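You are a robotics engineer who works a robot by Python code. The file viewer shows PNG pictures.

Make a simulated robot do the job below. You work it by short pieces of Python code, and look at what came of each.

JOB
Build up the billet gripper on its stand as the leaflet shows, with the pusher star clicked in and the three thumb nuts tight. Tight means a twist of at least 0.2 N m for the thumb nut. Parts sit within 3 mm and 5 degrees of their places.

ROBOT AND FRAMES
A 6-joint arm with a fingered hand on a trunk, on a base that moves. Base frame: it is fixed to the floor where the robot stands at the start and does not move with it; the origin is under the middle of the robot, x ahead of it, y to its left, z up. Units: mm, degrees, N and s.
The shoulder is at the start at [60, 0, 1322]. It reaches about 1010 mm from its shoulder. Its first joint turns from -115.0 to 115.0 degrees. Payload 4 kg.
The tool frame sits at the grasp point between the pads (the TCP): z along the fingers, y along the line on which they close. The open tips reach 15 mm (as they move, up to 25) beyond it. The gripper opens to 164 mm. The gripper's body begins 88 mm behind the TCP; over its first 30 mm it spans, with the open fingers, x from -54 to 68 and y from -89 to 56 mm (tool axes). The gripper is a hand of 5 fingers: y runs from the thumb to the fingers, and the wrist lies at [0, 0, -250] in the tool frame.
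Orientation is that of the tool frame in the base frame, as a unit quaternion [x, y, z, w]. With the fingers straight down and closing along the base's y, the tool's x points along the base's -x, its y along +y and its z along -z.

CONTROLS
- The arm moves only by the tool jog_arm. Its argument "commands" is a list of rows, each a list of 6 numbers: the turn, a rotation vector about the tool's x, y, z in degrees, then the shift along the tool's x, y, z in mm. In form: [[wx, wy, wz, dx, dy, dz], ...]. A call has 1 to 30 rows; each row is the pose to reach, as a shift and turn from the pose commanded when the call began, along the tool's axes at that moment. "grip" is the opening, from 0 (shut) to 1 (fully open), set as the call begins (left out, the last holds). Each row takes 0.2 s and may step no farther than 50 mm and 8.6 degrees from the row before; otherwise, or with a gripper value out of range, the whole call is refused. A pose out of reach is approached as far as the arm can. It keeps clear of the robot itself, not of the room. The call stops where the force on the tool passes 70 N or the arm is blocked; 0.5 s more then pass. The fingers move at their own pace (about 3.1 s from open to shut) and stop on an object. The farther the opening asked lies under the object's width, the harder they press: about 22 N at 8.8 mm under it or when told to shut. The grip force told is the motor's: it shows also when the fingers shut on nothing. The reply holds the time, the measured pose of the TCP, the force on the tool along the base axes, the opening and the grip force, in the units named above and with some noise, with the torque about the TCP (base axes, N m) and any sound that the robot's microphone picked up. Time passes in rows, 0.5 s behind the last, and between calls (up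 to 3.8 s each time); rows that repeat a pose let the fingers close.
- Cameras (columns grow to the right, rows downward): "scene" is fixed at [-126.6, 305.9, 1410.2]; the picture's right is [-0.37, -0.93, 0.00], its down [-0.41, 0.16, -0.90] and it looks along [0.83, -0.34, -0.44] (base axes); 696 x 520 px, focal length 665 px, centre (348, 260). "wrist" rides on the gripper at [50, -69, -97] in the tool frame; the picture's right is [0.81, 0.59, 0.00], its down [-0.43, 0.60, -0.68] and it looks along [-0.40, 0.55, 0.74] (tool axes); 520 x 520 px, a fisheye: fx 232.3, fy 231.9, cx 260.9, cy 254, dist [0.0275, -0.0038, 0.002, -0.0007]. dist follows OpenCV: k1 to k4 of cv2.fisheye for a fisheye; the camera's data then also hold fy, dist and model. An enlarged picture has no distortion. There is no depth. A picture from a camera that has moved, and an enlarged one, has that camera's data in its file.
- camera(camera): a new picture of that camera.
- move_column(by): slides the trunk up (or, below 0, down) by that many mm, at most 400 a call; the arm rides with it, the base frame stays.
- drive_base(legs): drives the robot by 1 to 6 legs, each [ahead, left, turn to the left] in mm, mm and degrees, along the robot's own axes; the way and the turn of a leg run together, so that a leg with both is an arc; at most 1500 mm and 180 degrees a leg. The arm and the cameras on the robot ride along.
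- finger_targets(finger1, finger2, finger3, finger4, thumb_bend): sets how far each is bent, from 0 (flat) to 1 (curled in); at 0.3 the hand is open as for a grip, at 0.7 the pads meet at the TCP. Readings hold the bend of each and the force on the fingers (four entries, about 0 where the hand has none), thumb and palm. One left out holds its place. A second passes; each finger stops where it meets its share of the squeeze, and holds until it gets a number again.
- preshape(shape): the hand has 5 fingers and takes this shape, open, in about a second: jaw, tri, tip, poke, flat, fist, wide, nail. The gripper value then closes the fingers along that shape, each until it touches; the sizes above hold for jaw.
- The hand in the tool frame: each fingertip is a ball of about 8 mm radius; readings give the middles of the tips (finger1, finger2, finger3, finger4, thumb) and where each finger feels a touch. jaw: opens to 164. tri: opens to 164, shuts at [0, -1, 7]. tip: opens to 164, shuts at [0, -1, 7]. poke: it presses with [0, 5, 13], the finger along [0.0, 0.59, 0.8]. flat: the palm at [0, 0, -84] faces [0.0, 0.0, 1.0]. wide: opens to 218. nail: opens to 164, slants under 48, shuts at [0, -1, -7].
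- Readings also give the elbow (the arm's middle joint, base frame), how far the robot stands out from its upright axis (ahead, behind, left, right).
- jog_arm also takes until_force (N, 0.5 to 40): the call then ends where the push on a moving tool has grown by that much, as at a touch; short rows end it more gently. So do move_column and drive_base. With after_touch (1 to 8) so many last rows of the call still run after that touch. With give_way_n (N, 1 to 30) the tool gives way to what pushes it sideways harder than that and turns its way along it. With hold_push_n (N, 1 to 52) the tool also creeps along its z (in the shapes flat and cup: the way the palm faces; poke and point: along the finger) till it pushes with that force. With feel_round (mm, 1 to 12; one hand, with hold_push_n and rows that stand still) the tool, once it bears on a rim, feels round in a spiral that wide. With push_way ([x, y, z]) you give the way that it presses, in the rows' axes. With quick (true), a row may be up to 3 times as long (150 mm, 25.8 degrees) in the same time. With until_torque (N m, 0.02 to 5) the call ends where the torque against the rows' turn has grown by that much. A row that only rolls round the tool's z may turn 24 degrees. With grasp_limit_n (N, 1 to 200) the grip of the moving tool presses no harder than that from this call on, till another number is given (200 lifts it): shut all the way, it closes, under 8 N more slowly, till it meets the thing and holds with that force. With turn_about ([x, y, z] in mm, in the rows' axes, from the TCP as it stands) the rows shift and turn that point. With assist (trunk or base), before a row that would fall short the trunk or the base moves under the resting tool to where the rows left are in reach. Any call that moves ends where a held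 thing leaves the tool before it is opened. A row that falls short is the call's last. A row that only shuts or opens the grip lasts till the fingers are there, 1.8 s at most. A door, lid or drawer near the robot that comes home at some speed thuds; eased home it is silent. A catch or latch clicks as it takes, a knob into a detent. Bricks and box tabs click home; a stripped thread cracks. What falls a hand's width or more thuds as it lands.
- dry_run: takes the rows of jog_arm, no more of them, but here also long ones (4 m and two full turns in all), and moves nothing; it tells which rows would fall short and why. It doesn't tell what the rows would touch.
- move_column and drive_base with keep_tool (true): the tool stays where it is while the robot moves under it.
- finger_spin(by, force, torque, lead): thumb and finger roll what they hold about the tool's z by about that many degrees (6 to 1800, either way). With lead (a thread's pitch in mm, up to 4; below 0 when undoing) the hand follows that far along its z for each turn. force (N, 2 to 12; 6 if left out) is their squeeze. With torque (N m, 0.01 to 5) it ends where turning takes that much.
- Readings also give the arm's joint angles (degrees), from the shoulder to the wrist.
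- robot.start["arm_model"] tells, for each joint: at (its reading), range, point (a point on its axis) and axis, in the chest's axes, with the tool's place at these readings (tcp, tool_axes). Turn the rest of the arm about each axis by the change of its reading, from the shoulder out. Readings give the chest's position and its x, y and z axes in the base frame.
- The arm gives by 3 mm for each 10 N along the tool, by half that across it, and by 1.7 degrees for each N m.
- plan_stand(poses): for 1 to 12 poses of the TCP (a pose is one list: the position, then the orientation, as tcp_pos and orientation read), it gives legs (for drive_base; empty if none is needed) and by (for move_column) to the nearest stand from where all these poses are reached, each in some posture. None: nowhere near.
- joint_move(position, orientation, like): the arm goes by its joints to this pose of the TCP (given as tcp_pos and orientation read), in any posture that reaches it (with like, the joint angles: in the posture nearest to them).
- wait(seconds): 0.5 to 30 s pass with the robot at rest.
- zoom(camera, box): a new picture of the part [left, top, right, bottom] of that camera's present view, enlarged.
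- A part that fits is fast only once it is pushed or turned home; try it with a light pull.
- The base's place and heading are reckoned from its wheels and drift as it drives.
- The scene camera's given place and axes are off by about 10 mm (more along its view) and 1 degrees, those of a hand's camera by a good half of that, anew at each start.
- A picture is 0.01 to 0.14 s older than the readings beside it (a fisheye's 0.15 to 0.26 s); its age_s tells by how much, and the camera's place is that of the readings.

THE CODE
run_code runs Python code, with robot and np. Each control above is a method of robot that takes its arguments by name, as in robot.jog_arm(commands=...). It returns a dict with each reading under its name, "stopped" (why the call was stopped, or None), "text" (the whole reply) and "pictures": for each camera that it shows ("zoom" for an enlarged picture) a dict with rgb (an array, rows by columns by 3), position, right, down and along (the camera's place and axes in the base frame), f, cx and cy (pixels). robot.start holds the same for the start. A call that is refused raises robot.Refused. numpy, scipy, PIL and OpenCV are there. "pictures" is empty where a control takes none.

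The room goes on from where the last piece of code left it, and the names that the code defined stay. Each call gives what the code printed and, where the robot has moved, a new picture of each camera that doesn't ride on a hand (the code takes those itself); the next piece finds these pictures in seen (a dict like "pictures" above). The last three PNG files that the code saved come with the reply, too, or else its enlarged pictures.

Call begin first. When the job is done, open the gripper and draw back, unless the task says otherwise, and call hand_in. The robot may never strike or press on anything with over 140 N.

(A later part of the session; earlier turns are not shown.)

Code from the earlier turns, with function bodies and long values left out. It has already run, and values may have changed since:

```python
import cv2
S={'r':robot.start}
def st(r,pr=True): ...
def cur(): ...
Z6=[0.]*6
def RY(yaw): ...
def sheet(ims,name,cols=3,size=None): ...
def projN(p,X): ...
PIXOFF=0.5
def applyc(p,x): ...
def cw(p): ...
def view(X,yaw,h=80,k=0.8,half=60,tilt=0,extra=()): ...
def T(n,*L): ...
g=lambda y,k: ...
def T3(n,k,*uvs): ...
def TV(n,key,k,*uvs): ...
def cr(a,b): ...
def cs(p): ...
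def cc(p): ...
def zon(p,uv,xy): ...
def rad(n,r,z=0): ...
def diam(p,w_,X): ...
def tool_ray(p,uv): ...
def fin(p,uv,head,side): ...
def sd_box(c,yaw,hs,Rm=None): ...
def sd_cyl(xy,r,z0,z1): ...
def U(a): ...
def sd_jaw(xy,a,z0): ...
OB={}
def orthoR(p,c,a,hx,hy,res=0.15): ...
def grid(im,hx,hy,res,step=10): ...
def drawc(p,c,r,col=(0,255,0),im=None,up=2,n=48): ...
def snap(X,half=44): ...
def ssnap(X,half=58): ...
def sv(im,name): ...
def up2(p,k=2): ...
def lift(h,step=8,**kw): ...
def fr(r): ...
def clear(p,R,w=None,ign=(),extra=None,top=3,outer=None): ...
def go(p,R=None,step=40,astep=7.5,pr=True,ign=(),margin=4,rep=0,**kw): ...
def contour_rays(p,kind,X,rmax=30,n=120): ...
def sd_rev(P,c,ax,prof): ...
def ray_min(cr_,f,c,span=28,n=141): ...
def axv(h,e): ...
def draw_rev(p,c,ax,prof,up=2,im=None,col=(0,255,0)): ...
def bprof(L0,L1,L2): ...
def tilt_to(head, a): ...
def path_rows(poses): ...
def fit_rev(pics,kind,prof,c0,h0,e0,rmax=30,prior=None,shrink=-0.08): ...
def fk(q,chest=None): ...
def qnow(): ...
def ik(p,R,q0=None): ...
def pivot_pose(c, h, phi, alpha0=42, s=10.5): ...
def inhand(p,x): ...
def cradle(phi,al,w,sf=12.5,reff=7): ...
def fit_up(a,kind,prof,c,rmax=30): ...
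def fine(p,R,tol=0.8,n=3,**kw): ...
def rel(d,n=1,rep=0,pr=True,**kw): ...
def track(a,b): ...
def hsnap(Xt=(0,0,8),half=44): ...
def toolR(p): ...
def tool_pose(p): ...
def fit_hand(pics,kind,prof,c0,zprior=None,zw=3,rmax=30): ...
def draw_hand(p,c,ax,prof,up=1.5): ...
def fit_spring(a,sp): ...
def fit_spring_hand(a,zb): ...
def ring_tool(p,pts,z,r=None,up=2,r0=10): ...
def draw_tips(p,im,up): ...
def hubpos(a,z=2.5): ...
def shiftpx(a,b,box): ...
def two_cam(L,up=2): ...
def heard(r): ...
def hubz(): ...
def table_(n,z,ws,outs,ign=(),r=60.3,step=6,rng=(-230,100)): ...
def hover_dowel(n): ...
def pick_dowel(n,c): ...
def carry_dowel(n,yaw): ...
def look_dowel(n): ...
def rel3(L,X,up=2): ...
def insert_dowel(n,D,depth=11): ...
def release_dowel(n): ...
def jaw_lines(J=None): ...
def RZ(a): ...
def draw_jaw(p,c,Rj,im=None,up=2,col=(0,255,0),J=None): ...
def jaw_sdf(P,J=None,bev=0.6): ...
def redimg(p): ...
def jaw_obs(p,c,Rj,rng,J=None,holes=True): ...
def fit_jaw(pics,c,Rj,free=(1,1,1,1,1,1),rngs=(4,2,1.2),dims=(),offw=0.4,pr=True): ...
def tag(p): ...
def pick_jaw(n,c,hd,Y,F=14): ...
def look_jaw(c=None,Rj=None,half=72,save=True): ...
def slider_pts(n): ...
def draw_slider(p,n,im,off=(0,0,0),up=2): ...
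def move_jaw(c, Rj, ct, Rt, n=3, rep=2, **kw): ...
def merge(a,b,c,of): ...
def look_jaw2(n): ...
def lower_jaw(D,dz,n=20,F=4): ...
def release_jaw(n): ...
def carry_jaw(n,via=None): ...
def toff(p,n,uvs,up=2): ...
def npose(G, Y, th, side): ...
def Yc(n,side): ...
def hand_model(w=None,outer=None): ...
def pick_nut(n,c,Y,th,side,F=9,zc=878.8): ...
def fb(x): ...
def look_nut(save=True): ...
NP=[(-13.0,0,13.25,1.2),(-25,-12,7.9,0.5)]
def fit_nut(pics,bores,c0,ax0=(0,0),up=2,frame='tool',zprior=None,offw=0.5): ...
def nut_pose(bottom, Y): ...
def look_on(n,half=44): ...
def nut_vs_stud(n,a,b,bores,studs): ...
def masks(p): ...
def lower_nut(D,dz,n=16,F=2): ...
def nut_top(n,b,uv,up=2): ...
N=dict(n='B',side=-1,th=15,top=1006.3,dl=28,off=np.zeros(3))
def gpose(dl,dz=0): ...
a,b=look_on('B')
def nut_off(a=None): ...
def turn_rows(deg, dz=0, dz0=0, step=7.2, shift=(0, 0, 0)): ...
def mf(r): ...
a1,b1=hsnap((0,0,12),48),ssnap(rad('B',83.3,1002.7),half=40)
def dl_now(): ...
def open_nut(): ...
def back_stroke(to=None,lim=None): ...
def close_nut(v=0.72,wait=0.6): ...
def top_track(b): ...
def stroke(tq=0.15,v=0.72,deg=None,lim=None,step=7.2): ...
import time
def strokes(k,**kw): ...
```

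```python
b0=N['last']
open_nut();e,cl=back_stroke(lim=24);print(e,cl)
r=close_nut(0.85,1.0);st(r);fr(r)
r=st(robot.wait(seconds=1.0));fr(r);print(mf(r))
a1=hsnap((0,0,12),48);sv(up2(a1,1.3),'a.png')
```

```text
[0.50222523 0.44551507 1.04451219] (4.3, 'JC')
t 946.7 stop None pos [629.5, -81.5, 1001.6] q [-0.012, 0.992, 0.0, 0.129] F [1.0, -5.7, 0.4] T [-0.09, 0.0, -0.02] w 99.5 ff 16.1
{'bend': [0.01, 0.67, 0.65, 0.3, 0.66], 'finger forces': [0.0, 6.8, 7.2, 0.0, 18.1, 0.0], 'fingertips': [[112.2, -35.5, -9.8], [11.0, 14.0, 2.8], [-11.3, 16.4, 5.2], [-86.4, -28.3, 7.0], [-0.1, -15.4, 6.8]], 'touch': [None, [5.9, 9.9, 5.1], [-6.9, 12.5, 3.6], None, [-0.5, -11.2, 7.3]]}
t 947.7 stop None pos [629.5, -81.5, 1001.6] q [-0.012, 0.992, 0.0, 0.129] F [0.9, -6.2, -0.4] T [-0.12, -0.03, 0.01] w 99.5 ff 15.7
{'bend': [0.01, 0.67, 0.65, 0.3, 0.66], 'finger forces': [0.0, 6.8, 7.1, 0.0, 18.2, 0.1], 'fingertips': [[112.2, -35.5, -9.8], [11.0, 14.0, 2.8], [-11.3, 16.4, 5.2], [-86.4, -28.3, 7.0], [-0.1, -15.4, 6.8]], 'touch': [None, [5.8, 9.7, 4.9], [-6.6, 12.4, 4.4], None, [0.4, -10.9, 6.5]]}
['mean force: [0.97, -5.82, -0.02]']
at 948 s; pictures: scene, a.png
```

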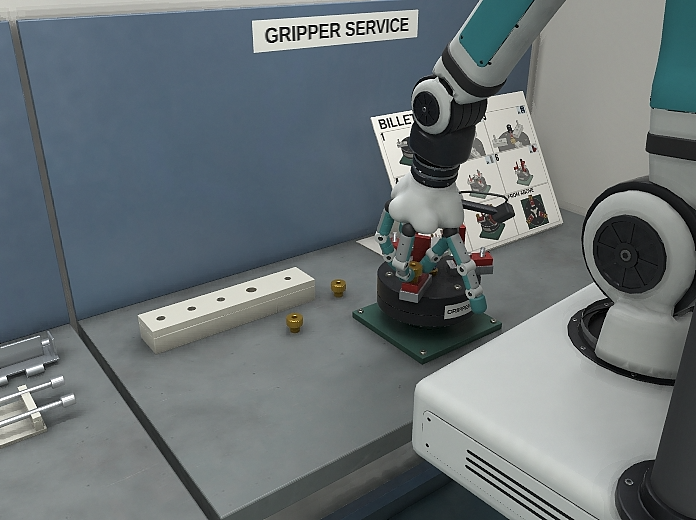

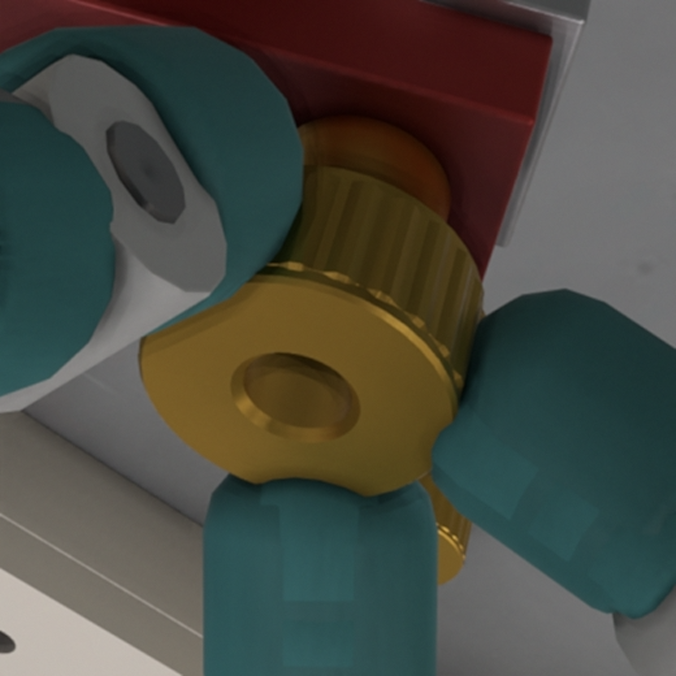

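```python
def tz(k=3):
    v=[S['r']['ft_torque'][2]]
    for i in range(k-1): v.append(st(robot.wait(seconds=0.5),False)['ft_torque'][2])
    return float(np.mean(v))
def tighten(goal=0.3,step=4,maxdeg=52):
    T0=tz(4);print('T0',round(T0,3));tot=0
    while tot<maxdeg and dl_now()>-N['dl']+1:
        rows=turn_rows(step,step=step/2)
        r=st(robot.jog_arm(commands=rows,until_torque=0.3),False);tot+=step;T_=tz(3)
        print(tot,'dl',round(dl_now(),1),'Tz',round(T_,3),'F',S['r']['force'],'ff',[r['finger forces'][k] for k in(1,2,4)],r['stopped'],heard(r))
        if T_>goal or heard(r) or r['stopped'] or min(r['finger forces'][k] for k in(1,2,4))<1: break
    b=ssnap(rad(N['n'],83.3,1002.7),half=40);print(top_track(b));a1=hsnap((0,0,12),48);sv(up2(a1,1.3),'a.png');sv(up2(b,1.5),'b.png');fr(S['r'])
tighten()
```

```text
T0 0.005
4 dl 24.3 Tz 0.05 F [1.5, -6.1, 0.7] ff [7.3, 6.4, 18.2] None []
8 dl 20.0 Tz 0.073 F [0.4, -5.6, 0.0] ff [7.7, 6.3, 18.3] None []
12 dl 16.2 Tz 0.063 F [1.4, -4.7, -0.7] ff [7.6, 6.4, 18.2] None []
16 dl 12.3 Tz 0.087 F [1.2, -5.1, -1.0] ff [7.6, 6.6, 18.2] None []
20 dl 8.2 Tz 0.083 F [1.5, -6.0, -0.6] ff [7.9, 6.6, 18.2] None []
24 dl 4.0 Tz 0.137 F [1.7, -6.7, -0.8] ff [8.2, 6.4, 18.2] None []
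28 dl 0.4 Tz 0.13 F [0.9, -6.1, 0.4] ff [8.3, 6.4, 18.5] None []
32 dl -3.9 Tz 0.203 F [2.5, -5.8, 0.1] ff [8.7, 6.6, 18.7] None []
36 dl -7.9 Tz 0.18 F [2.0, -7.1, -0.6] ff [8.4, 6.9, 18.4] None []
40 dl -11.8 Tz 0.163 F [1.9, -6.1, 0.4] ff [8.5, 6.9, 18.5] None []
44 dl -15.4 Tz 0.167 F [0.5, -4.5, 0.0] ff [9.0, 7.5, 18.5] None []
48 dl -19.8 Tz 0.19 F [1.5, -5.1, 0.0] ff [8.9, 7.3, 18.7] None []
52 dl -23.7 Tz 0.197 F [0.6, -5.7, 0.4] ff [9.3, 7.1, 18.6] None []
(np.float64(1002.0066465454379), 0.5461806654930115)
{'bend': [0.01, 0.67, 0.66, 0.3, 0.67], 'finger forces': [0.1, 9.1, 7.3, 0.1, 18.6, 0.0], 'fingertips': [[112.2, -35.5, -9.8], [13.4, 12.9, 4.0], [-8.1, 17.8, 3.6], [-86.4, -28.3, 7.0], [-0.1, -15.4, 6.8]], 'touch': [None, [7.8, 10.2, 5.0], [-6.3, 11.6, 4.6], None, [0.8, -11.7, 6.8]]}
at 971 s; pictures: scene, a.png, b.png
```

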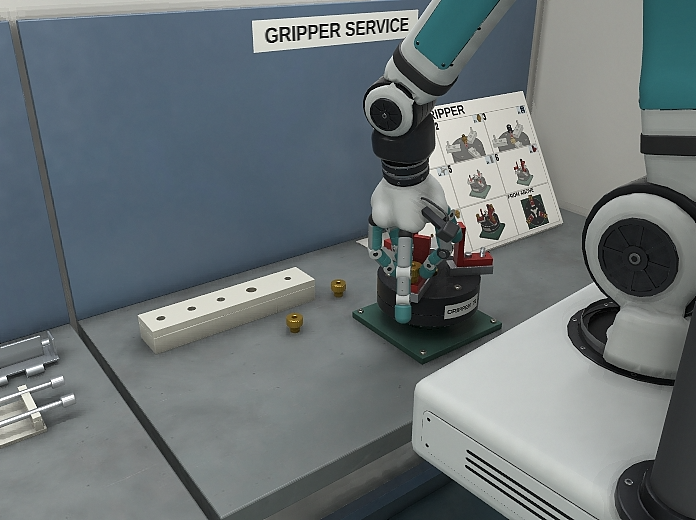

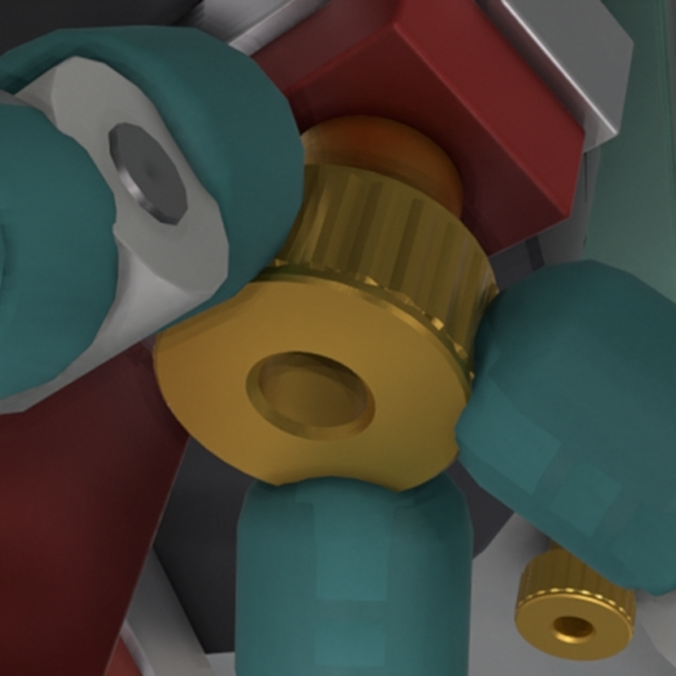

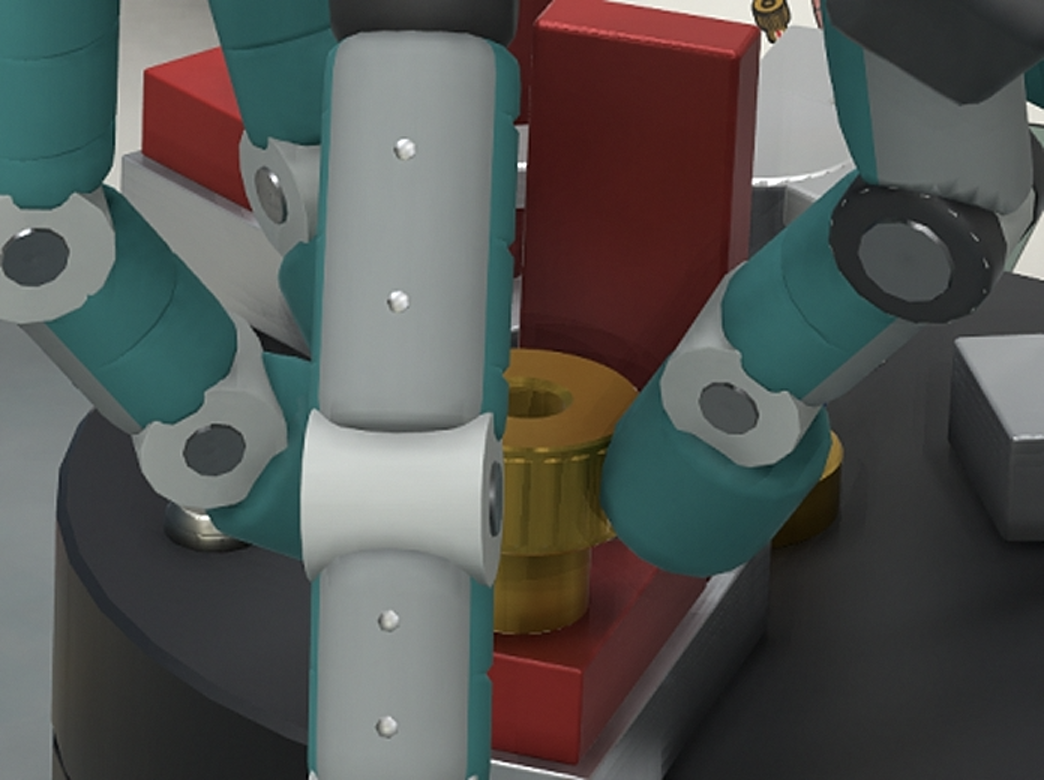

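```python
def regrip(v=0.88,lim=26,deeper=1.0):
    open_nut();e,cl=back_stroke(lim=lim);print(e.round(1),cl)
    if deeper: rel([0,0,-deeper],1,pr=False)
    r=close_nut(v,1.0);st(r);fr(r);print(clear(*cur(),None,['stud'+N['n']]))
    return hsnap((0,0,12),48)
N['top']=1002.0
a0=regrip();sv(up2(a0,1.3),'c.png')
tighten(0.3,step=4,maxdeg=56)
```

```text
[-0.   0.4 -0.2] (5.8, 'JA')
t 976.7 stop None pos [630.1, -81.5, 1001.5] q [-0.014, 0.991, -0.002, 0.132] F [2.4, -5.8, -0.7] T [-0.07, -0.03, 0.01] w 99.4 ff 16.4
{'bend': [0.01, 0.68, 0.66, 0.3, 0.65], 'finger forces': [0.1, 6.6, 7.5, 0.1, 18.1, 0.0], 'fingertips': [[112.2, -35.5, -9.8], [9.7, 14.5, 2.4], [-10.3, 16.6, 3.5], [-86.4, -28.3, 7.0], [-0.3, -17.2, 5.6]], 'touch': [None, [6.6, 9.4, 4.5], [-7.2, 10.6, 2.1], None, [1.0, -12.2, 6.5]]}
[(6.0, 'JA'), (7.2, 'dowB'), (7.8, 'JB')]
T0 0.028
4 dl 24.2 Tz 0.13 F [1.5, -6.9, 1.3] ff [8.1, 6.9, 19.7] None []
8 dl 20.5 Tz 0.103 F [1.2, -6.6, -0.2] ff [7.9, 7.5, 19.2] None []
12 dl 16.3 Tz 0.087 F [0.6, -5.8, -0.5] ff [7.4, 7.9, 16.9] None []
16 dl 12.0 Tz 0.043 F [-2.1, -3.1, 0.5] ff [5.9, 9.0, 15.3] None []
20 dl 8.1 Tz 0.057 F [-3.3, -3.5, 0.0] ff [6.5, 8.5, 15.1] None []
24 dl 4.3 Tz 0.09 F [-2.6, -3.6, 0.2] ff [6.5, 8.5, 14.5] None []
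28 dl 0.5 Tz 0.107 F [-2.7, -3.4, 0.4] ff [6.7, 8.6, 15.1] None []
32 dl -3.5 Tz 0.103 F [-2.7, -2.4, 0.1] ff [6.6, 8.9, 15.1] None []
36 dl -7.6 Tz 0.173 F [-2.3, -3.1, -0.2] ff [6.1, 9.2, 15.7] None []
40 dl -11.6 Tz 0.19 F [-3.6, -2.7, 0.3] ff [6.4, 9.7, 16.5] None []
44 dl -15.4 Tz 0.207 F [-2.8, -1.8, 0.5] ff [6.7, 9.8, 16.8] None []
48 dl -19.4 Tz 0.203 F [-3.0, -1.6, -0.5] ff [7.2, 10.0, 17.2] None []
52 dl -23.6 Tz 0.21 F [-3.1, -2.9, -0.1] ff [7.4, 10.4, 17.2] None []
56 dl -27.8 Tz 0.107 F [-5.4, 2.2, 0.2] ff [5.1, 11.2, 14.2] None []
(np.float64(1002.0364827317868), 0.9656233787536621)
{'bend': [0.01, 0.7, 0.67, 0.3, 0.65], 'finger forces': [0.0, 5.1, 11.3, 0.0, 14.1, 0.0], 'fingertips': [[112.2, -35.5, -9.8], [12.8, 9.3, 1.5], [-3.1, 18.9, 1.7], [-86.4, -28.3, 7.0], [-0.2, -15.8, 4.6]], 'touch': [None, [6.5, 7.4, 5.3], [-5.1, 13.3, 3.0], None, [-2.3, -10.8, 4.9]]}
at 1002 s; pictures: scene, c.png, a.png, b.png
```

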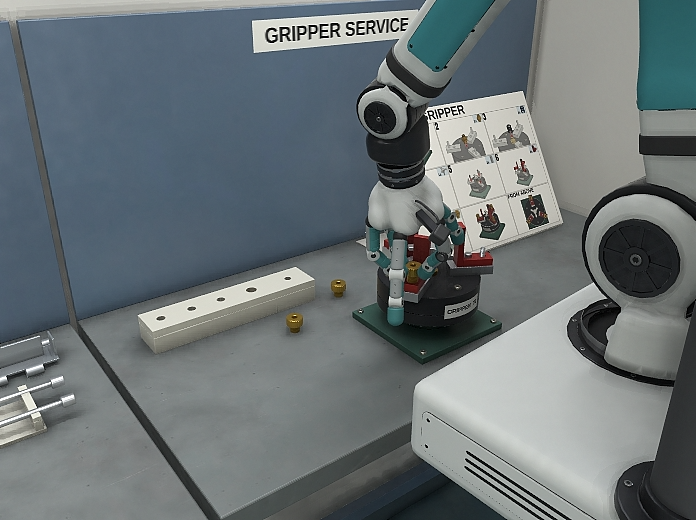

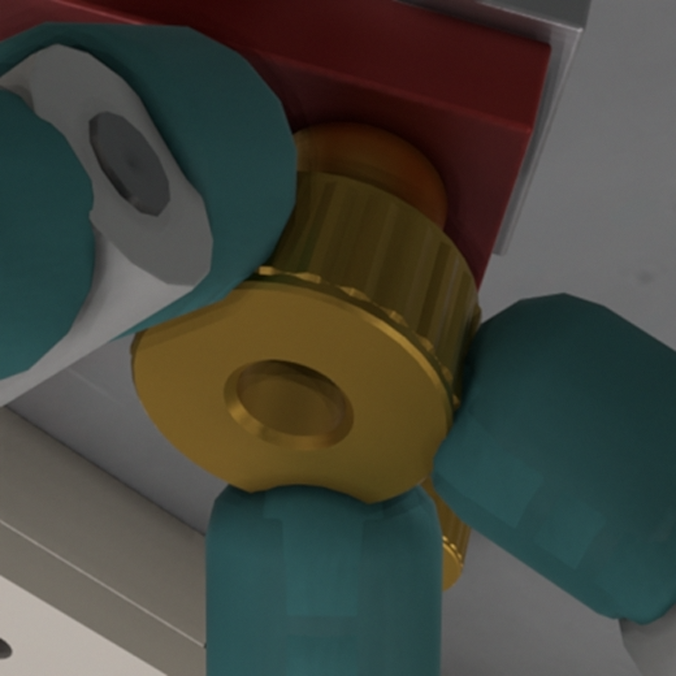

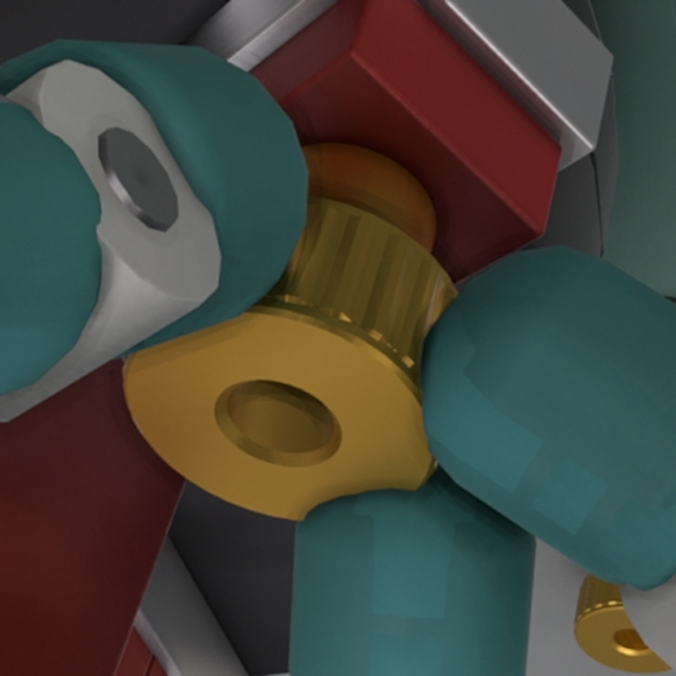

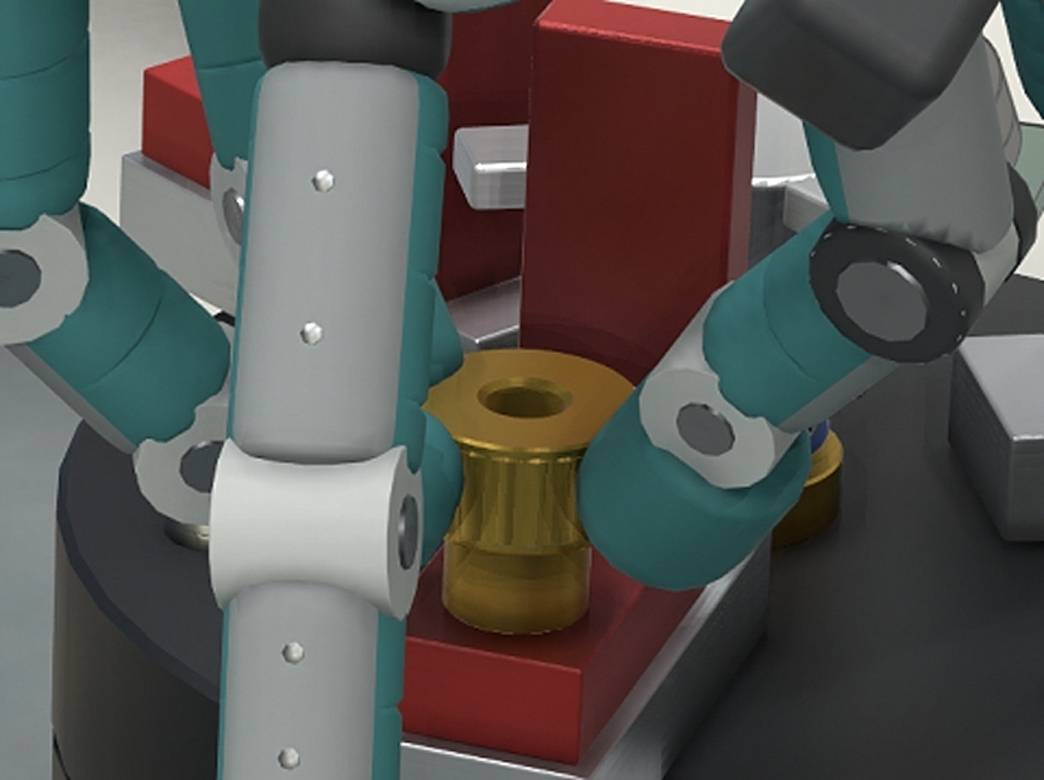

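```python
def ribs(b,n=None):
    # unrolled strip of the knurl as the scene camera sees it
    n=N['n'] if n is None else n;q=cc(b);s=rad(n,83.3,0);h0=np.degrees(np.arctan2(*(np.array(q['position'])-s)[[1,0]]))
    an=np.radians(h0+np.arange(-50,50,0.25));zs=N['top']-np.arange(-1,13,0.1)
    X=s+np.stack([13.2*np.cos(an)[None]+0*zs[:,None],13.2*np.sin(an)[None]+0*zs[:,None],zs[:,None]+0*an[None]],-1)
    uv=(projN(q,X)-PIXOFF).astype(np.float32);return cv2.remap(b['rgb'],uv[...,0],uv[...,1],cv2.INTER_CUBIC)
open_nut();r=st(robot.wait(seconds=1),False);fr(r)
bb0=ssnap(rad('B',83.3,1002.7),half=40);print(top_track(bb0))
e,cl=back_stroke(to=8,lim=200);print(e,cl)
rel([0,0,-1],1,pr=False)
for o in (118,103,90): print(o,[clear(*npose(cur()[0]+cur()[1].apply([0,0,6.5]),Yc('B',-1)+d,15,-1),20,['studB'],outer=o,top=1)[0] for d in (8,0,-8,-16,-28)])
r=st(robot.jog_arm(commands=[Z6]*5,grip=0.0,grasp_limit_n=200));fr(r)
r=st(robot.wait(seconds=1));fr(r)
a1=hsnap((0,0,12),48);sv(up2(a1,1.3),'a.png')
sheet([cv2.resize(ribs(x),None,fx=2,fy=1.5) for x in (b0,bb0)],'b.png',1)
```

```text
{'bend': [0.01, 0.6, 0.6, 0.3, 0.61], 'finger forces': [0.1, 0.0, 0.1, 0.0, 0.1, 0.2], 'fingertips': [[112.2, -35.5, -9.8], [16.8, 22.6, 6.9], [-16.9, 23.5, 6.4], [-86.4, -28.3, 7.0], [-0.5, -27.2, 6.4]], 'touch': None}
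(np.float64(1002.0897874712915), 0.9719008803367615)
[-0.79942079 -0.19793576  0.68436507] (5.6, 'JC')
118 [(7.8, 'JB'), (7.6, 'JB'), (5.4, 'JC'), (-0.3, 'JC'), (1.8, 'JC')]
103 [(7.8, 'JB'), (7.6, 'JB'), (7.5, 'JB'), (0.0, 'JC'), (0.9, 'JC')]
90 [(7.8, 'JB'), (7.6, 'JB'), (7.5, 'JB'), (7.6, 'JB'), (7.9, 'JC')]
t 1007.5 stop None pos [629.2, -78.9, 1000.5] q [0.162, 0.978, -0.021, 0.127] F [-2.2, -1.1, 0.3] T [0.01, 0.06, -0.07] w 20.0 ff 22.4
{'bend': [0.09, 0.66, 0.65, 0.11, 0.65], 'finger forces': [0.1, 10.7, 10.8, 0.0, 19.2, 0.0], 'fingertips': [[108.6, -35.4, -6.9], [8.7, 12.8, 7.5], [-11.1, 15.2, 5.8], [-108.6, -34.1, -6.6], [0.5, -16.5, 6.4]], 'touch': [None, [6.4, 8.2, 7.7], [-8.9, 10.6, 5.9], None, [-2.3, -12.3, 5.5]]}
t 1008.5 stop None pos [629.2, -78.8, 1000.4] q [0.162, 0.978, -0.021, 0.127] F [-2.5, -0.1, -0.4] T [-0.01, 0.04, -0.03] w 20.2 ff 21.5
{'bend': [0.25, 0.67, 0.65, 0.25, 0.65], 'finger forces': [0.0, 12.0, 11.7, 0.0, 20.7, 0.0], 'fingertips': [[91.5, -30.2, 3.8], [8.0, 12.6, 6.1], [-11.1, 15.2, 5.8], [-91.4, -29.8, 4.3], [0.5, -16.5, 6.4]], 'touch': [None, [5.7, 8.5, 7.0], [-7.9, 10.1, 5.4], None, [-2.4, -11.7, 6.0]]}
at 1008 s; pictures: scene, a.png, b.png
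```

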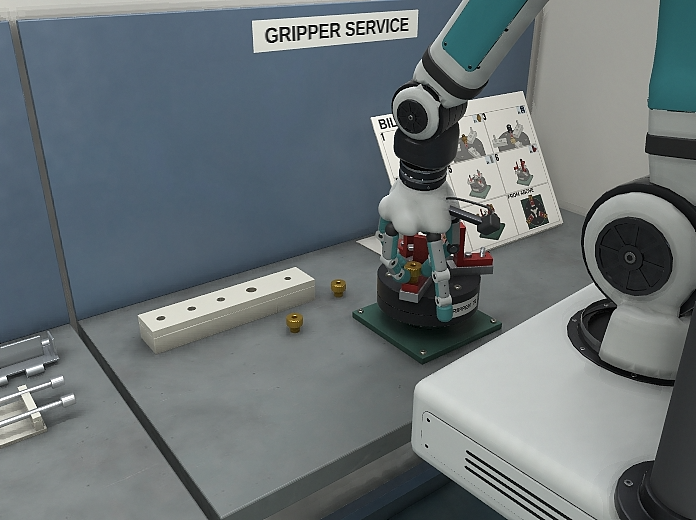

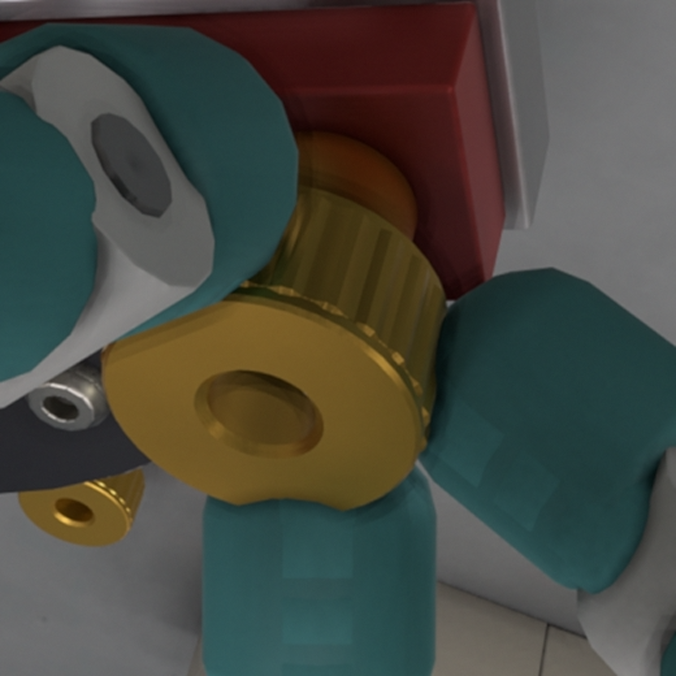

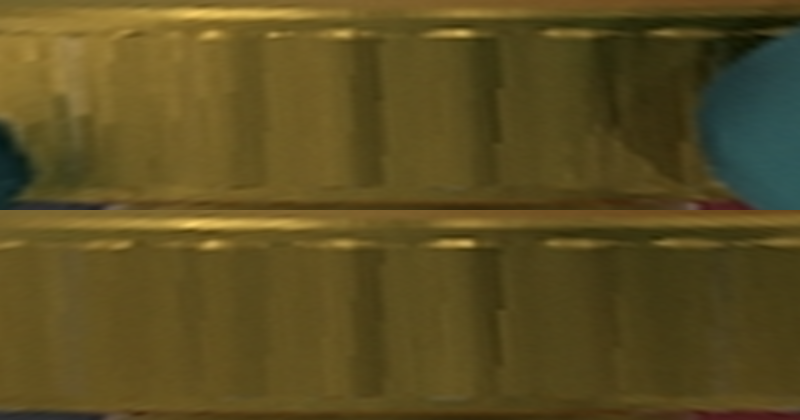

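```python
r=st(robot.wait(seconds=1),False);fr(r)
N['dl']=26
tighten(0.3,step=3,maxdeg=33)
N['dl']=28
```

```text
{'bend': [0.27, 0.67, 0.65, 0.27, 0.65], 'finger forces': [0.0, 12.0, 11.9, 0.1, 20.7, 0.1], 'fingertips': [[88.8, -29.8, 5.4], [8.0, 12.6, 6.1], [-11.1, 15.2, 5.8], [-89.4, -29.6, 5.0], [0.5, -16.5, 6.4]], 'touch': [None, [5.9, 9.0, 6.9], [-9.0, 10.3, 6.5], None, [-2.0, -11.7, 4.9]]}
T0 -0.055
3 dl 5.1 Tz 0.0 F [-1.8, 3.0, -0.1] ff [12.0, 12.3, 20.3] None []
6 dl 2.3 Tz 0.067 F [-1.3, 1.4, 0.1] ff [11.3, 13.0, 20.1] None []
9 dl -0.9 Tz 0.1 F [-3.0, 2.6, -0.2] ff [10.8, 13.5, 20.2] None []
12 dl -3.8 Tz 0.187 F [-1.8, 2.5, -0.1] ff [8.7, 15.5, 19.8] None []
15 dl -6.8 Tz 0.24 F [-3.3, 2.9, 0.3] ff [8.2, 16.8, 20.6] None []
18 dl -9.6 Tz 0.25 F [-1.7, 3.5, -0.3] ff [7.4, 18.3, 19.7] None []
21 dl -12.3 Tz 0.267 F [-2.7, 4.5, 0.2] ff [7.9, 19.7, 21.3] None []
24 dl -15.5 Tz 0.307 F [-2.8, 5.0, 1.2] ff [7.5, 19.8, 21.5] None []
(np.float64(1003.7462444412791), 0.08656097203493118)
{'bend': [0.27, 0.67, 0.65, 0.27, 0.65], 'finger forces': [0.0, 7.6, 19.7, 0.0, 21.4, 0.0], 'fingertips': [[88.8, -29.8, 5.4], [8.9, 12.4, 6.4], [-9.8, 15.4, 5.9], [-89.4, -29.6, 5.0], [0.5, -16.5, 6.4]], 'touch': [None, [5.6, 7.4, 7.5], [-9.0, 11.0, 5.8], None, [-0.6, -12.3, 5.7]]}
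at 1025 s; pictures: scene, a.png, b.png
```

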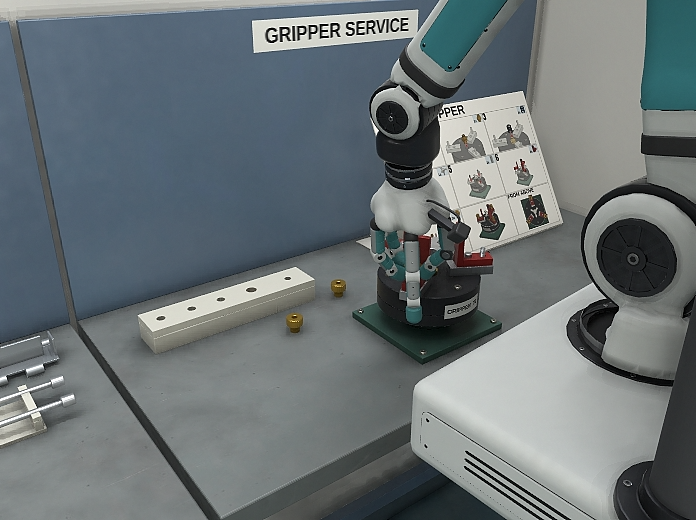

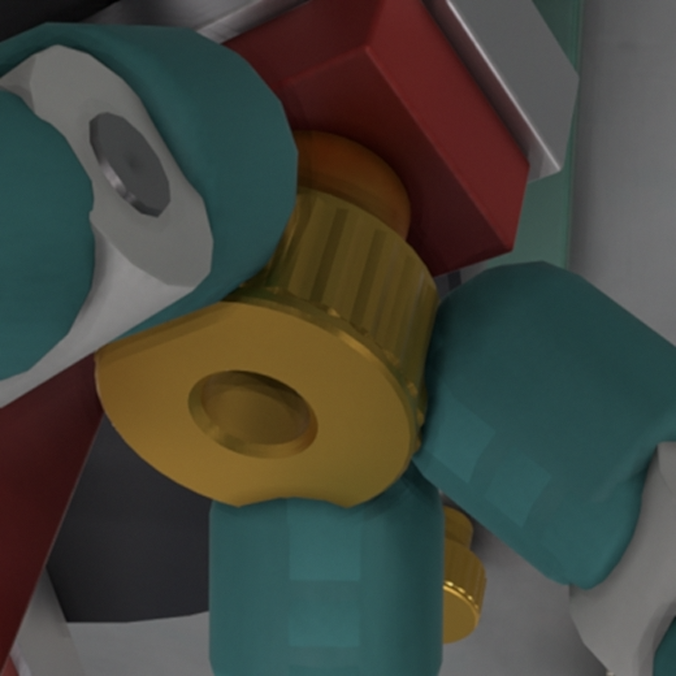

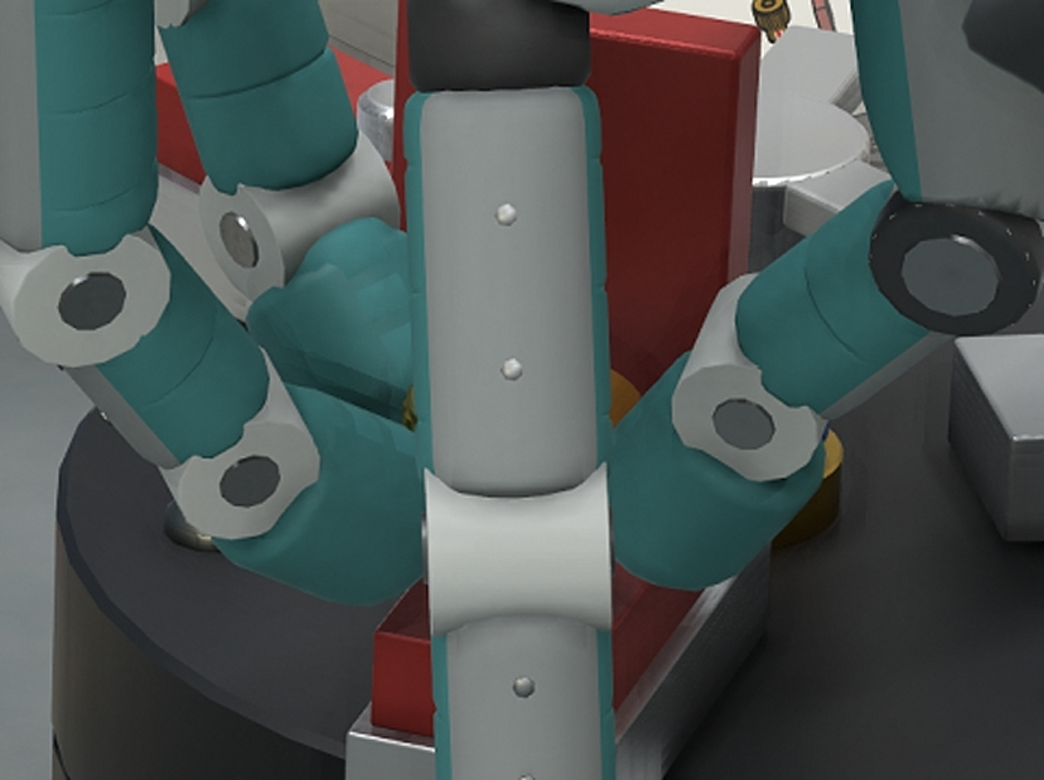

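```python
print(tz(5),S['r']['force'],S['r']['finger forces'])
r=st(robot.finger_targets(finger2=0.605,finger3=0.60,thumb_bend=0.61,finger4=0.3,finger1=0.0),False);r=st(robot.wait(seconds=1),False);fr(r);print(tz(4))
e,cl=back_stroke(to=-28);print(e,cl)
bb1=ssnap(rad('B',83.3,1002.7),half=40);print(top_track(bb1))
sheet([cv2.resize(ribs(x),None,fx=2,fy=1.5) for x in (b0,bb0,bb1)],'a.png',1);sv(up2(bb1,2),'b.png')
```

```text
0.274 [-1.8, 4.7, -0.3] [0.0, 7.6, 19.3, 0.0, 21.0, 0.0]
{'bend': [0.09, 0.6, 0.6, 0.3, 0.61], 'finger forces': [0.0, 0.1, 0.1, 0.1, 0.0, 0.1], 'fingertips': [[109.3, -36.0, -9.1], [17.6, 23.0, 6.2], [-16.3, 23.2, 6.2], [-85.9, -27.7, 7.6], [-0.7, -25.5, 6.8]], 'touch': None}
0.005
[ 1.23435751 -2.19961595  0.71774475] (5.3, 'JC')
(np.float64(1002.0734369336913), 0.9650717973709106)
at 1032 s; pictures: scene, a.png, b.png
```

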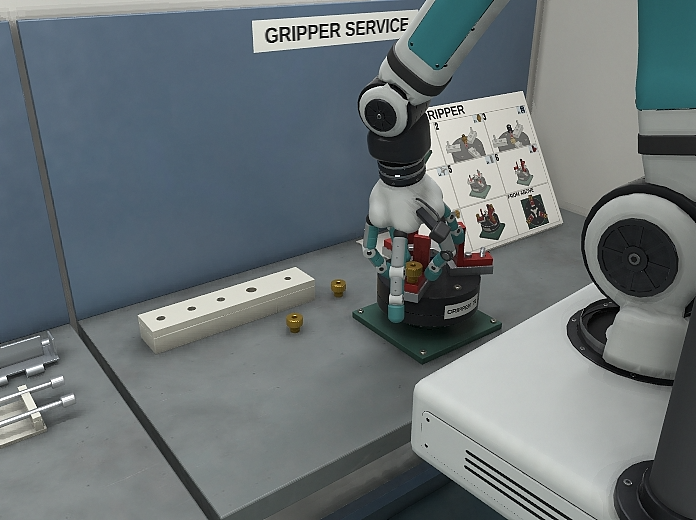

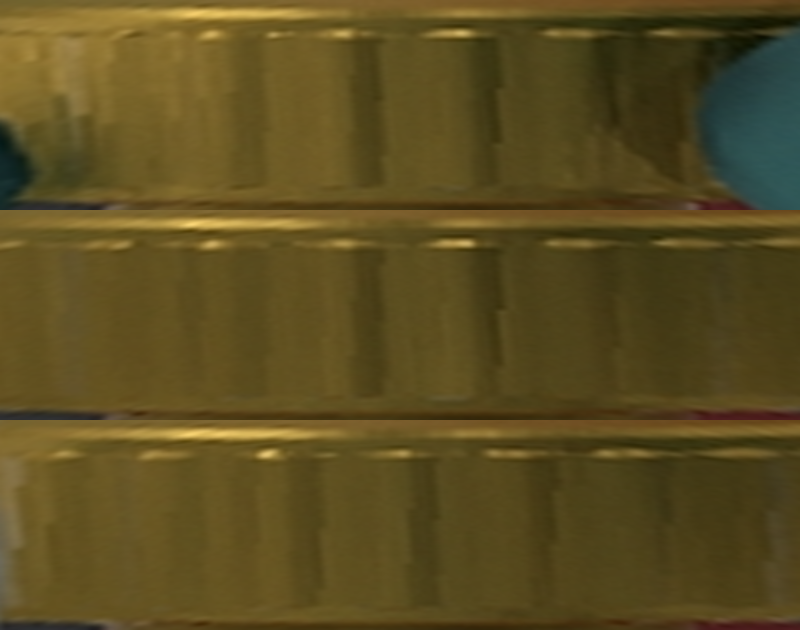

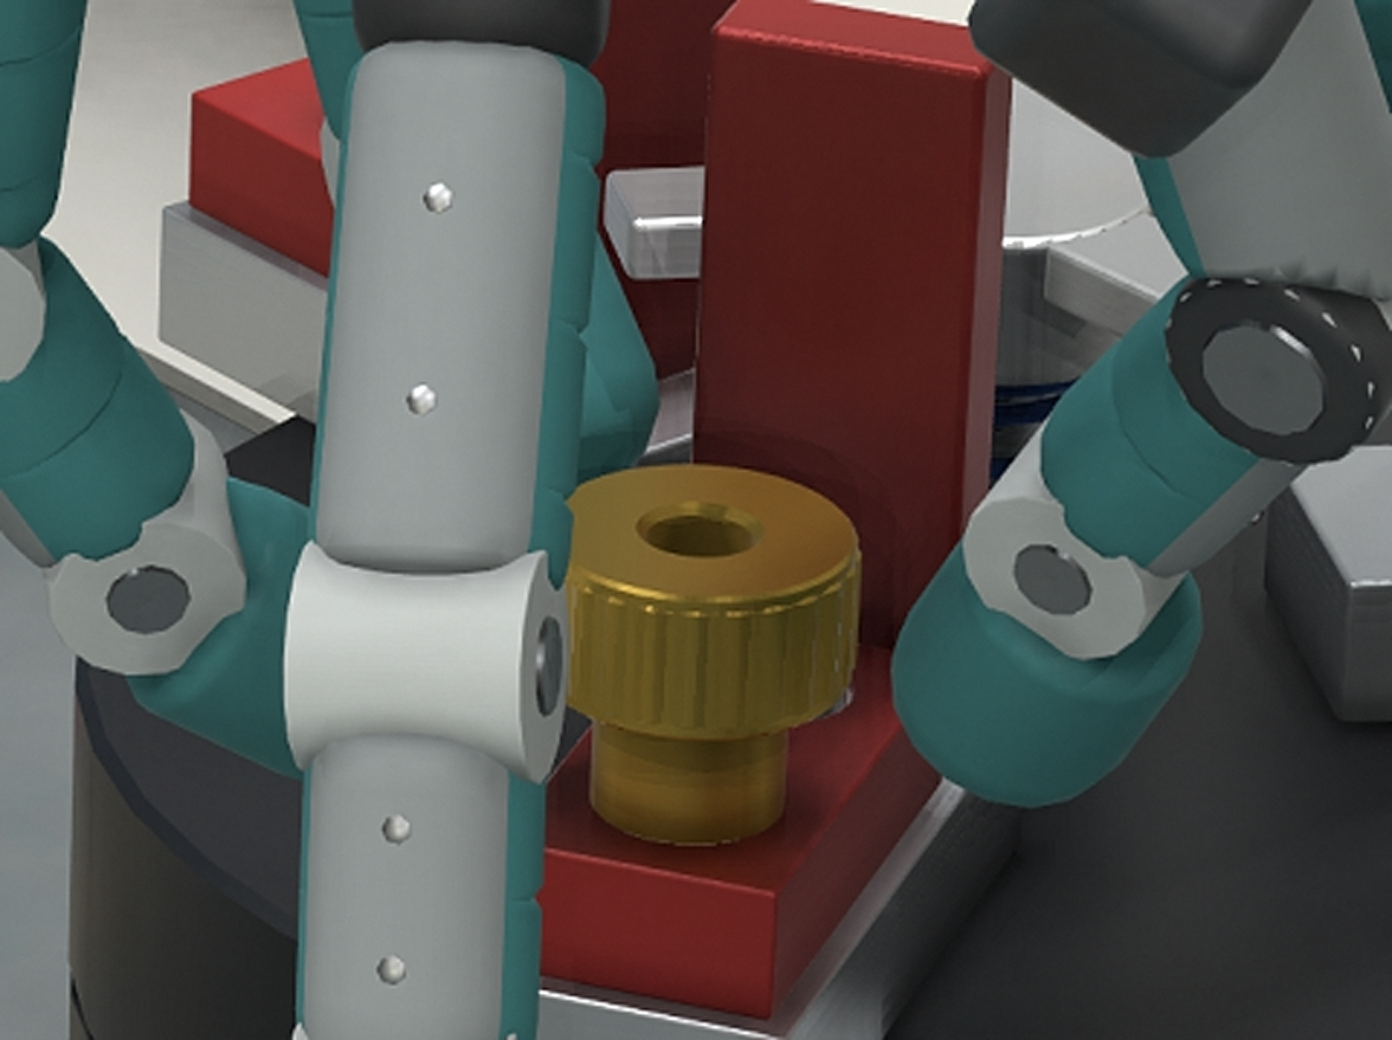

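```python
rel([0,0,12],3,pr=False);r=rel([0,0,70],5,pr=False)
OB['NB']=sd_cyl(rad('B',83.3),13.3,976.6,1002.2)
r=go([660,20,1090],RY(-60),pr=False)
for n,c in (('nutA',[745.6,65]),('nutB',[830.5,-40])):
    print(n,[(y,min(clear([*c,885],RY(y),w_,[n,'table'],outer=o,top=1)[0] for w_,o in((42,118),(24,100)))) for y in range(-230,90,10)])
```

```text
nutA [(-230, (-12.8, 'rack')), (-220, (-24.5, 'rack')), (-210, (-27.0, 'rack')), (-200, (-27.0, 'rack')), (-190, (-27.0, 'rack')), (-180, (-27.0, 'rack')), (-170, (-27.0, 'rack')), (-160, (-27.0, 'rack')), (-150, (-27.0, 'rack')), (-140, (-18.9, 'rack')), (-130, (-15.0, 'rack')), (-120, (0.3, 'rack')), (-110, (7.4, 'rack')), (-100, (8.1, 'rack')), (-90, (2.0, 'body')), (-80, (3.2, 'body')), (-70, (3.1, 'plate')), (-60, (10.4, 'plate')), (-50, (8.3, 'rack')), (-40, (4.4, 'nutB')), (-30, (1.5, 'nutB')), (-20, (-4.7, 'rack')), (-10, (-17.7, 'rack')), (0, (-27.0, 'rack')), (10, (-27.0, 'rack')), (20, (-27.0, 'rack')), (30, (-27.0, 'rack')), (40, (-27.0, 'rack')), (50, (-27.0, 'rack')), (60, (-27.0, 'rack')), (70, (-25.6, 'rack')), (80, (-15.0, 'rack'))]
nutB [(-230, (10.2, 'rack')), (-220, (2.2, 'nutA')), (-210, (-2.7, 'rack')), (-200, (-7.2, 'rack')), (-190, (-10.1, 'rack')), (-180, (-11.6, 'rack')), (-170, (-4.1, 'rack')), (-160, (3.0, 'plate')), (-150, (-13.5, 'body')), (-140, (-29.6, 'body')), (-130, (-38.9, 'body')), (-120, (-37.4, 'body')), (-110, (-27.0, 'rack')), (-100, (-14.4, 'rack')), (-90, (4.4, 'rack')), (-80, (6.0, 'rack')), (-70, (-0.4, 'rack')), (-60, (-5.6, 'rack')), (-50, (-8.7, 'rack')), (-40, (-11.8, 'rack')), (-30, (-7.1, 'rack')), (-20, (-3.2, 'JA')), (-10, (-15.1, 'studA')), (0, (-24.0, 'studA')), (10, (-36.3, 'body')), (20, (-39.4, 'body')), (30, (-31.4, 'body')), (40, (-16.0, 'body')), (50, (-1.1, 'rack')),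 (60, (2.3, 'rack')), (70, (-5.9, 'rack')), (80, (-14.6, 'rack'))]
at 1035 s; pictures: scene
```

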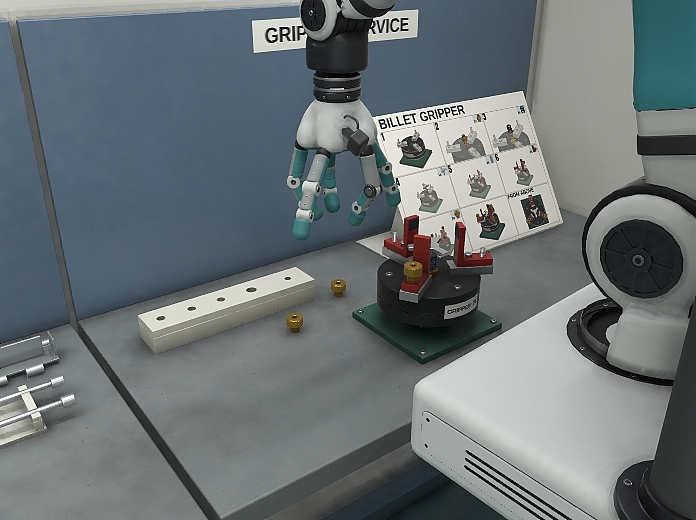

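```python
r=st(robot.preshape(shape='tri'),False)
r=st(robot.jog_arm(commands=[Z6]*6,grip=42/164,grasp_limit_n=10),False);r=st(robot.wait(seconds=1),False);fr(r)
def approach_nut(n,c,Y):
    for z in (1040,1000,960,920,885): print(z,clear([*c[:2],z],RY(Y),None,[n,'table'],top=2))
    go([*c[:2],1060],RY(Y),pr=False)
    r=go([*c[:2],908],RY(Y),step=15,rep=3,pr=False,until_force=4)
    a=snap(np.r_[c[:2],875],half=44);c=fit_up(a,'brass',NP,np.r_[c[:2],885.0],rmax=18)
    r=go([*c[:2],885.3],RY(Y),step=5,ign=[n],rep=3,margin=2,until_force=4)
    N['top']=885.0
    for i in range(3):
        e,a,c=nut_off();print('e',e.round(2))
        if np.abs(e[:2]).max()<0.7: break
        rel([e[0],e[1],0],2,rep=2,pr=False)
    sv(draw_rev(a,c,np.array([0,0,1.]),NP,up=1.5),'a.png');return c
c=approach_nut('nutA',[745.6,65],-56)
```

```text
{'bend': [0.0, 0.6, 0.6, 0.0, 0.6], 'finger forces': [0.0, 0.1, 0.1, 0.0, 0.1, 0.0], 'fingertips': [[112.1, -37.1, -10.6], [16.9, 22.5, 5.3], [-17.1, 22.9, 6.4], [-113.1, -36.8, -11.2], [0.8, -29.3, 7.1]], 'touch': None}
1040 [(69.5, 'JA'), (76.7, 'studA')]
1000 [(52.3, 'JA'), (56.3, 'studA')]
960 [(37.1, 'body'), (40.3, 'sliderA')]
920 [(27.9, 'rack'), (32.7, 'body')]
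885 [(9.6, 'rack'), (23.9, 'plate')]
up [7.4472e+02 6.3850e+01 3.0000e-02] 0.07
t 1051.1 stop None pos [744.0, 64.1, 887.6] q [0.47, 0.883, 0.0, -0.003] F [-0.2, -0.4, 1.2] T [0.0, 0.01, 0.01] w 41.9 ff 0.1
e [ 3.2   0.26 -2.51]
e [-1.12  0.57 -1.88]
e [ 0.26  2.83 -0.55]
at 1054 s; pictures: scene, a.png
```

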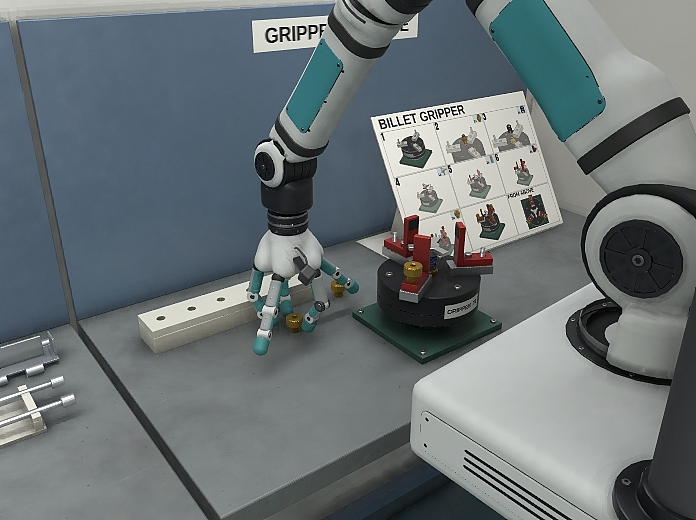

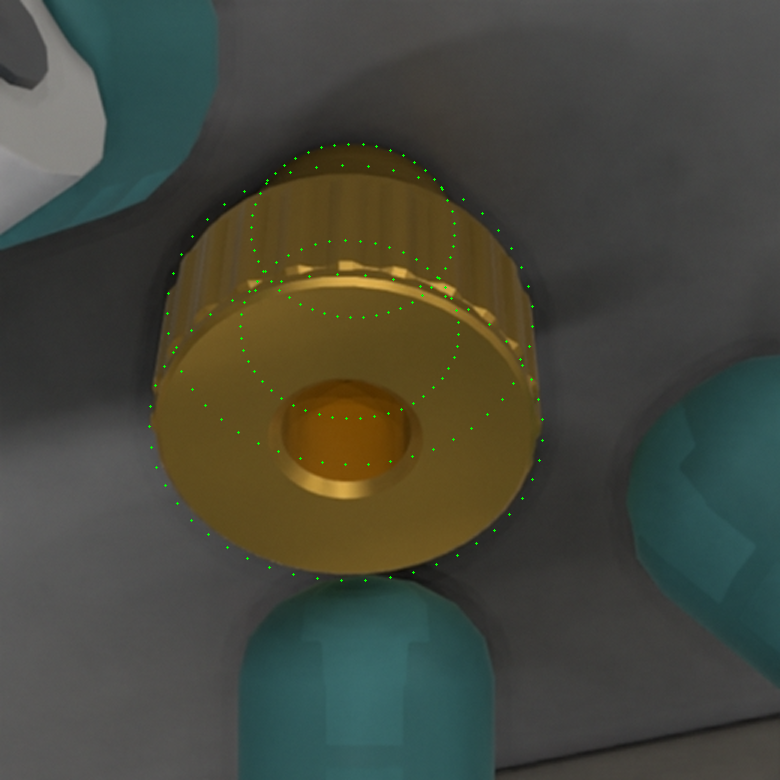

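```python
for i in range(4):
    e,a,c=nut_off();print('e',e.round(2),S['r']['tcp_pos'])
    if np.linalg.norm(e[:2])<1.1: break
    rel([e[0]*0.7,e[1]*0.7,0],2,rep=2,pr=False)
def close_lift(n,F=10):
    r=st(robot.jog_arm(commands=[Z6]*4,grip=0.0,grasp_limit_n=F));fr(r)
    assert min(r['finger forces'][k] for k in(1,2,4))>1
    r=st(robot.finger_targets(finger1=0,finger4=0),False)
    r=rel([0,0,24],6,rep=3);fr(r);print(heard(r));del OB[n]
    a=hsnap((0,0,10),44);t,R=cur();b=ssnap(t-[0,0,12],half=40)
    nc,nax,of=fit_nut([a,b],[None,None],np.array([0,0,0.5]),zprior=0.5,offw=0.1);S['nc'],S['nax']=nc,nax
    sv(draw_rev(a,t+R.apply(nc),R.apply(nax),NP),'a.png');sv(draw_rev(b,t+R.apply(nc+of[1]),R.apply(nax),NP),'b.png');return a,b
a,b=close_lift('nutA')
```

```text
e [ 1.2  -2.64 -1.54] [745.7, 68.5, 887.9]
e [ 0.   -1.92 -1.91] [746.4, 66.4, 887.1]
e [-0.05  1.21 -2.68] [746.0, 64.0, 887.8]
e [-0.37  0.92 -2.66] [746.2, 64.3, 887.8]
t 1058.6 stop None pos [746.2, 64.3, 887.5] q [0.47, 0.883, 0.0, -0.003] F [-0.4, 0.2, -0.3] T [-0.01, -0.01, 0.04] w 22.2 ff 7.1
{'bend': [0.1, 0.66, 0.65, 0.11, 0.64], 'finger forces': [0.0, 2.2, 2.2, 0.0, 3.9, 0.0], 'fingertips': [[106.9, -34.2, -5.2], [9.3, 12.6, 6.4], [-9.9, 14.8, 5.8], [-106.8, -34.4, -5.9], [0.0, -19.4, 5.6]], 'touch': [None, [5.5, 8.0, 6.0], [-8.5, 9.1, 6.6], None, [-1.6, -14.3, 5.5]]}
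t 1061.5 stop None pos [746.6, 66.3, 910.1] q [0.47, 0.883, -0.001, -0.003] F [-0.7, -0.1, -0.3] T [-0.01, 0.01, 0.01] w 88.8 ff 6.3
{'bend': [0.14, 0.67, 0.65, 0.09, 0.64], 'finger forces': [0.0, 2.8, 3.3, 0.0, 5.7, 0.0], 'fingertips': [[102.7, -33.2, -1.6], [9.3, 12.6, 6.4], [-9.9, 14.8, 5.8], [-109.5, -35.5, -8.6], [0.1, -19.5, 5.7]], 'touch': [None, [5.4, 9.1, 5.8], [-9.5, 8.8, 5.6], None, [-0.7, -14.1, 6.3]]}
[]
nut c [-1.82 -1.87  0.37] lean [-2.8 -0.2] offs,sh [-0.    0.   -0.    0.06  0.43  0.52  0.77  0.02] med 0.0
at 1062 s; pictures: scene, a.png, b.png
```

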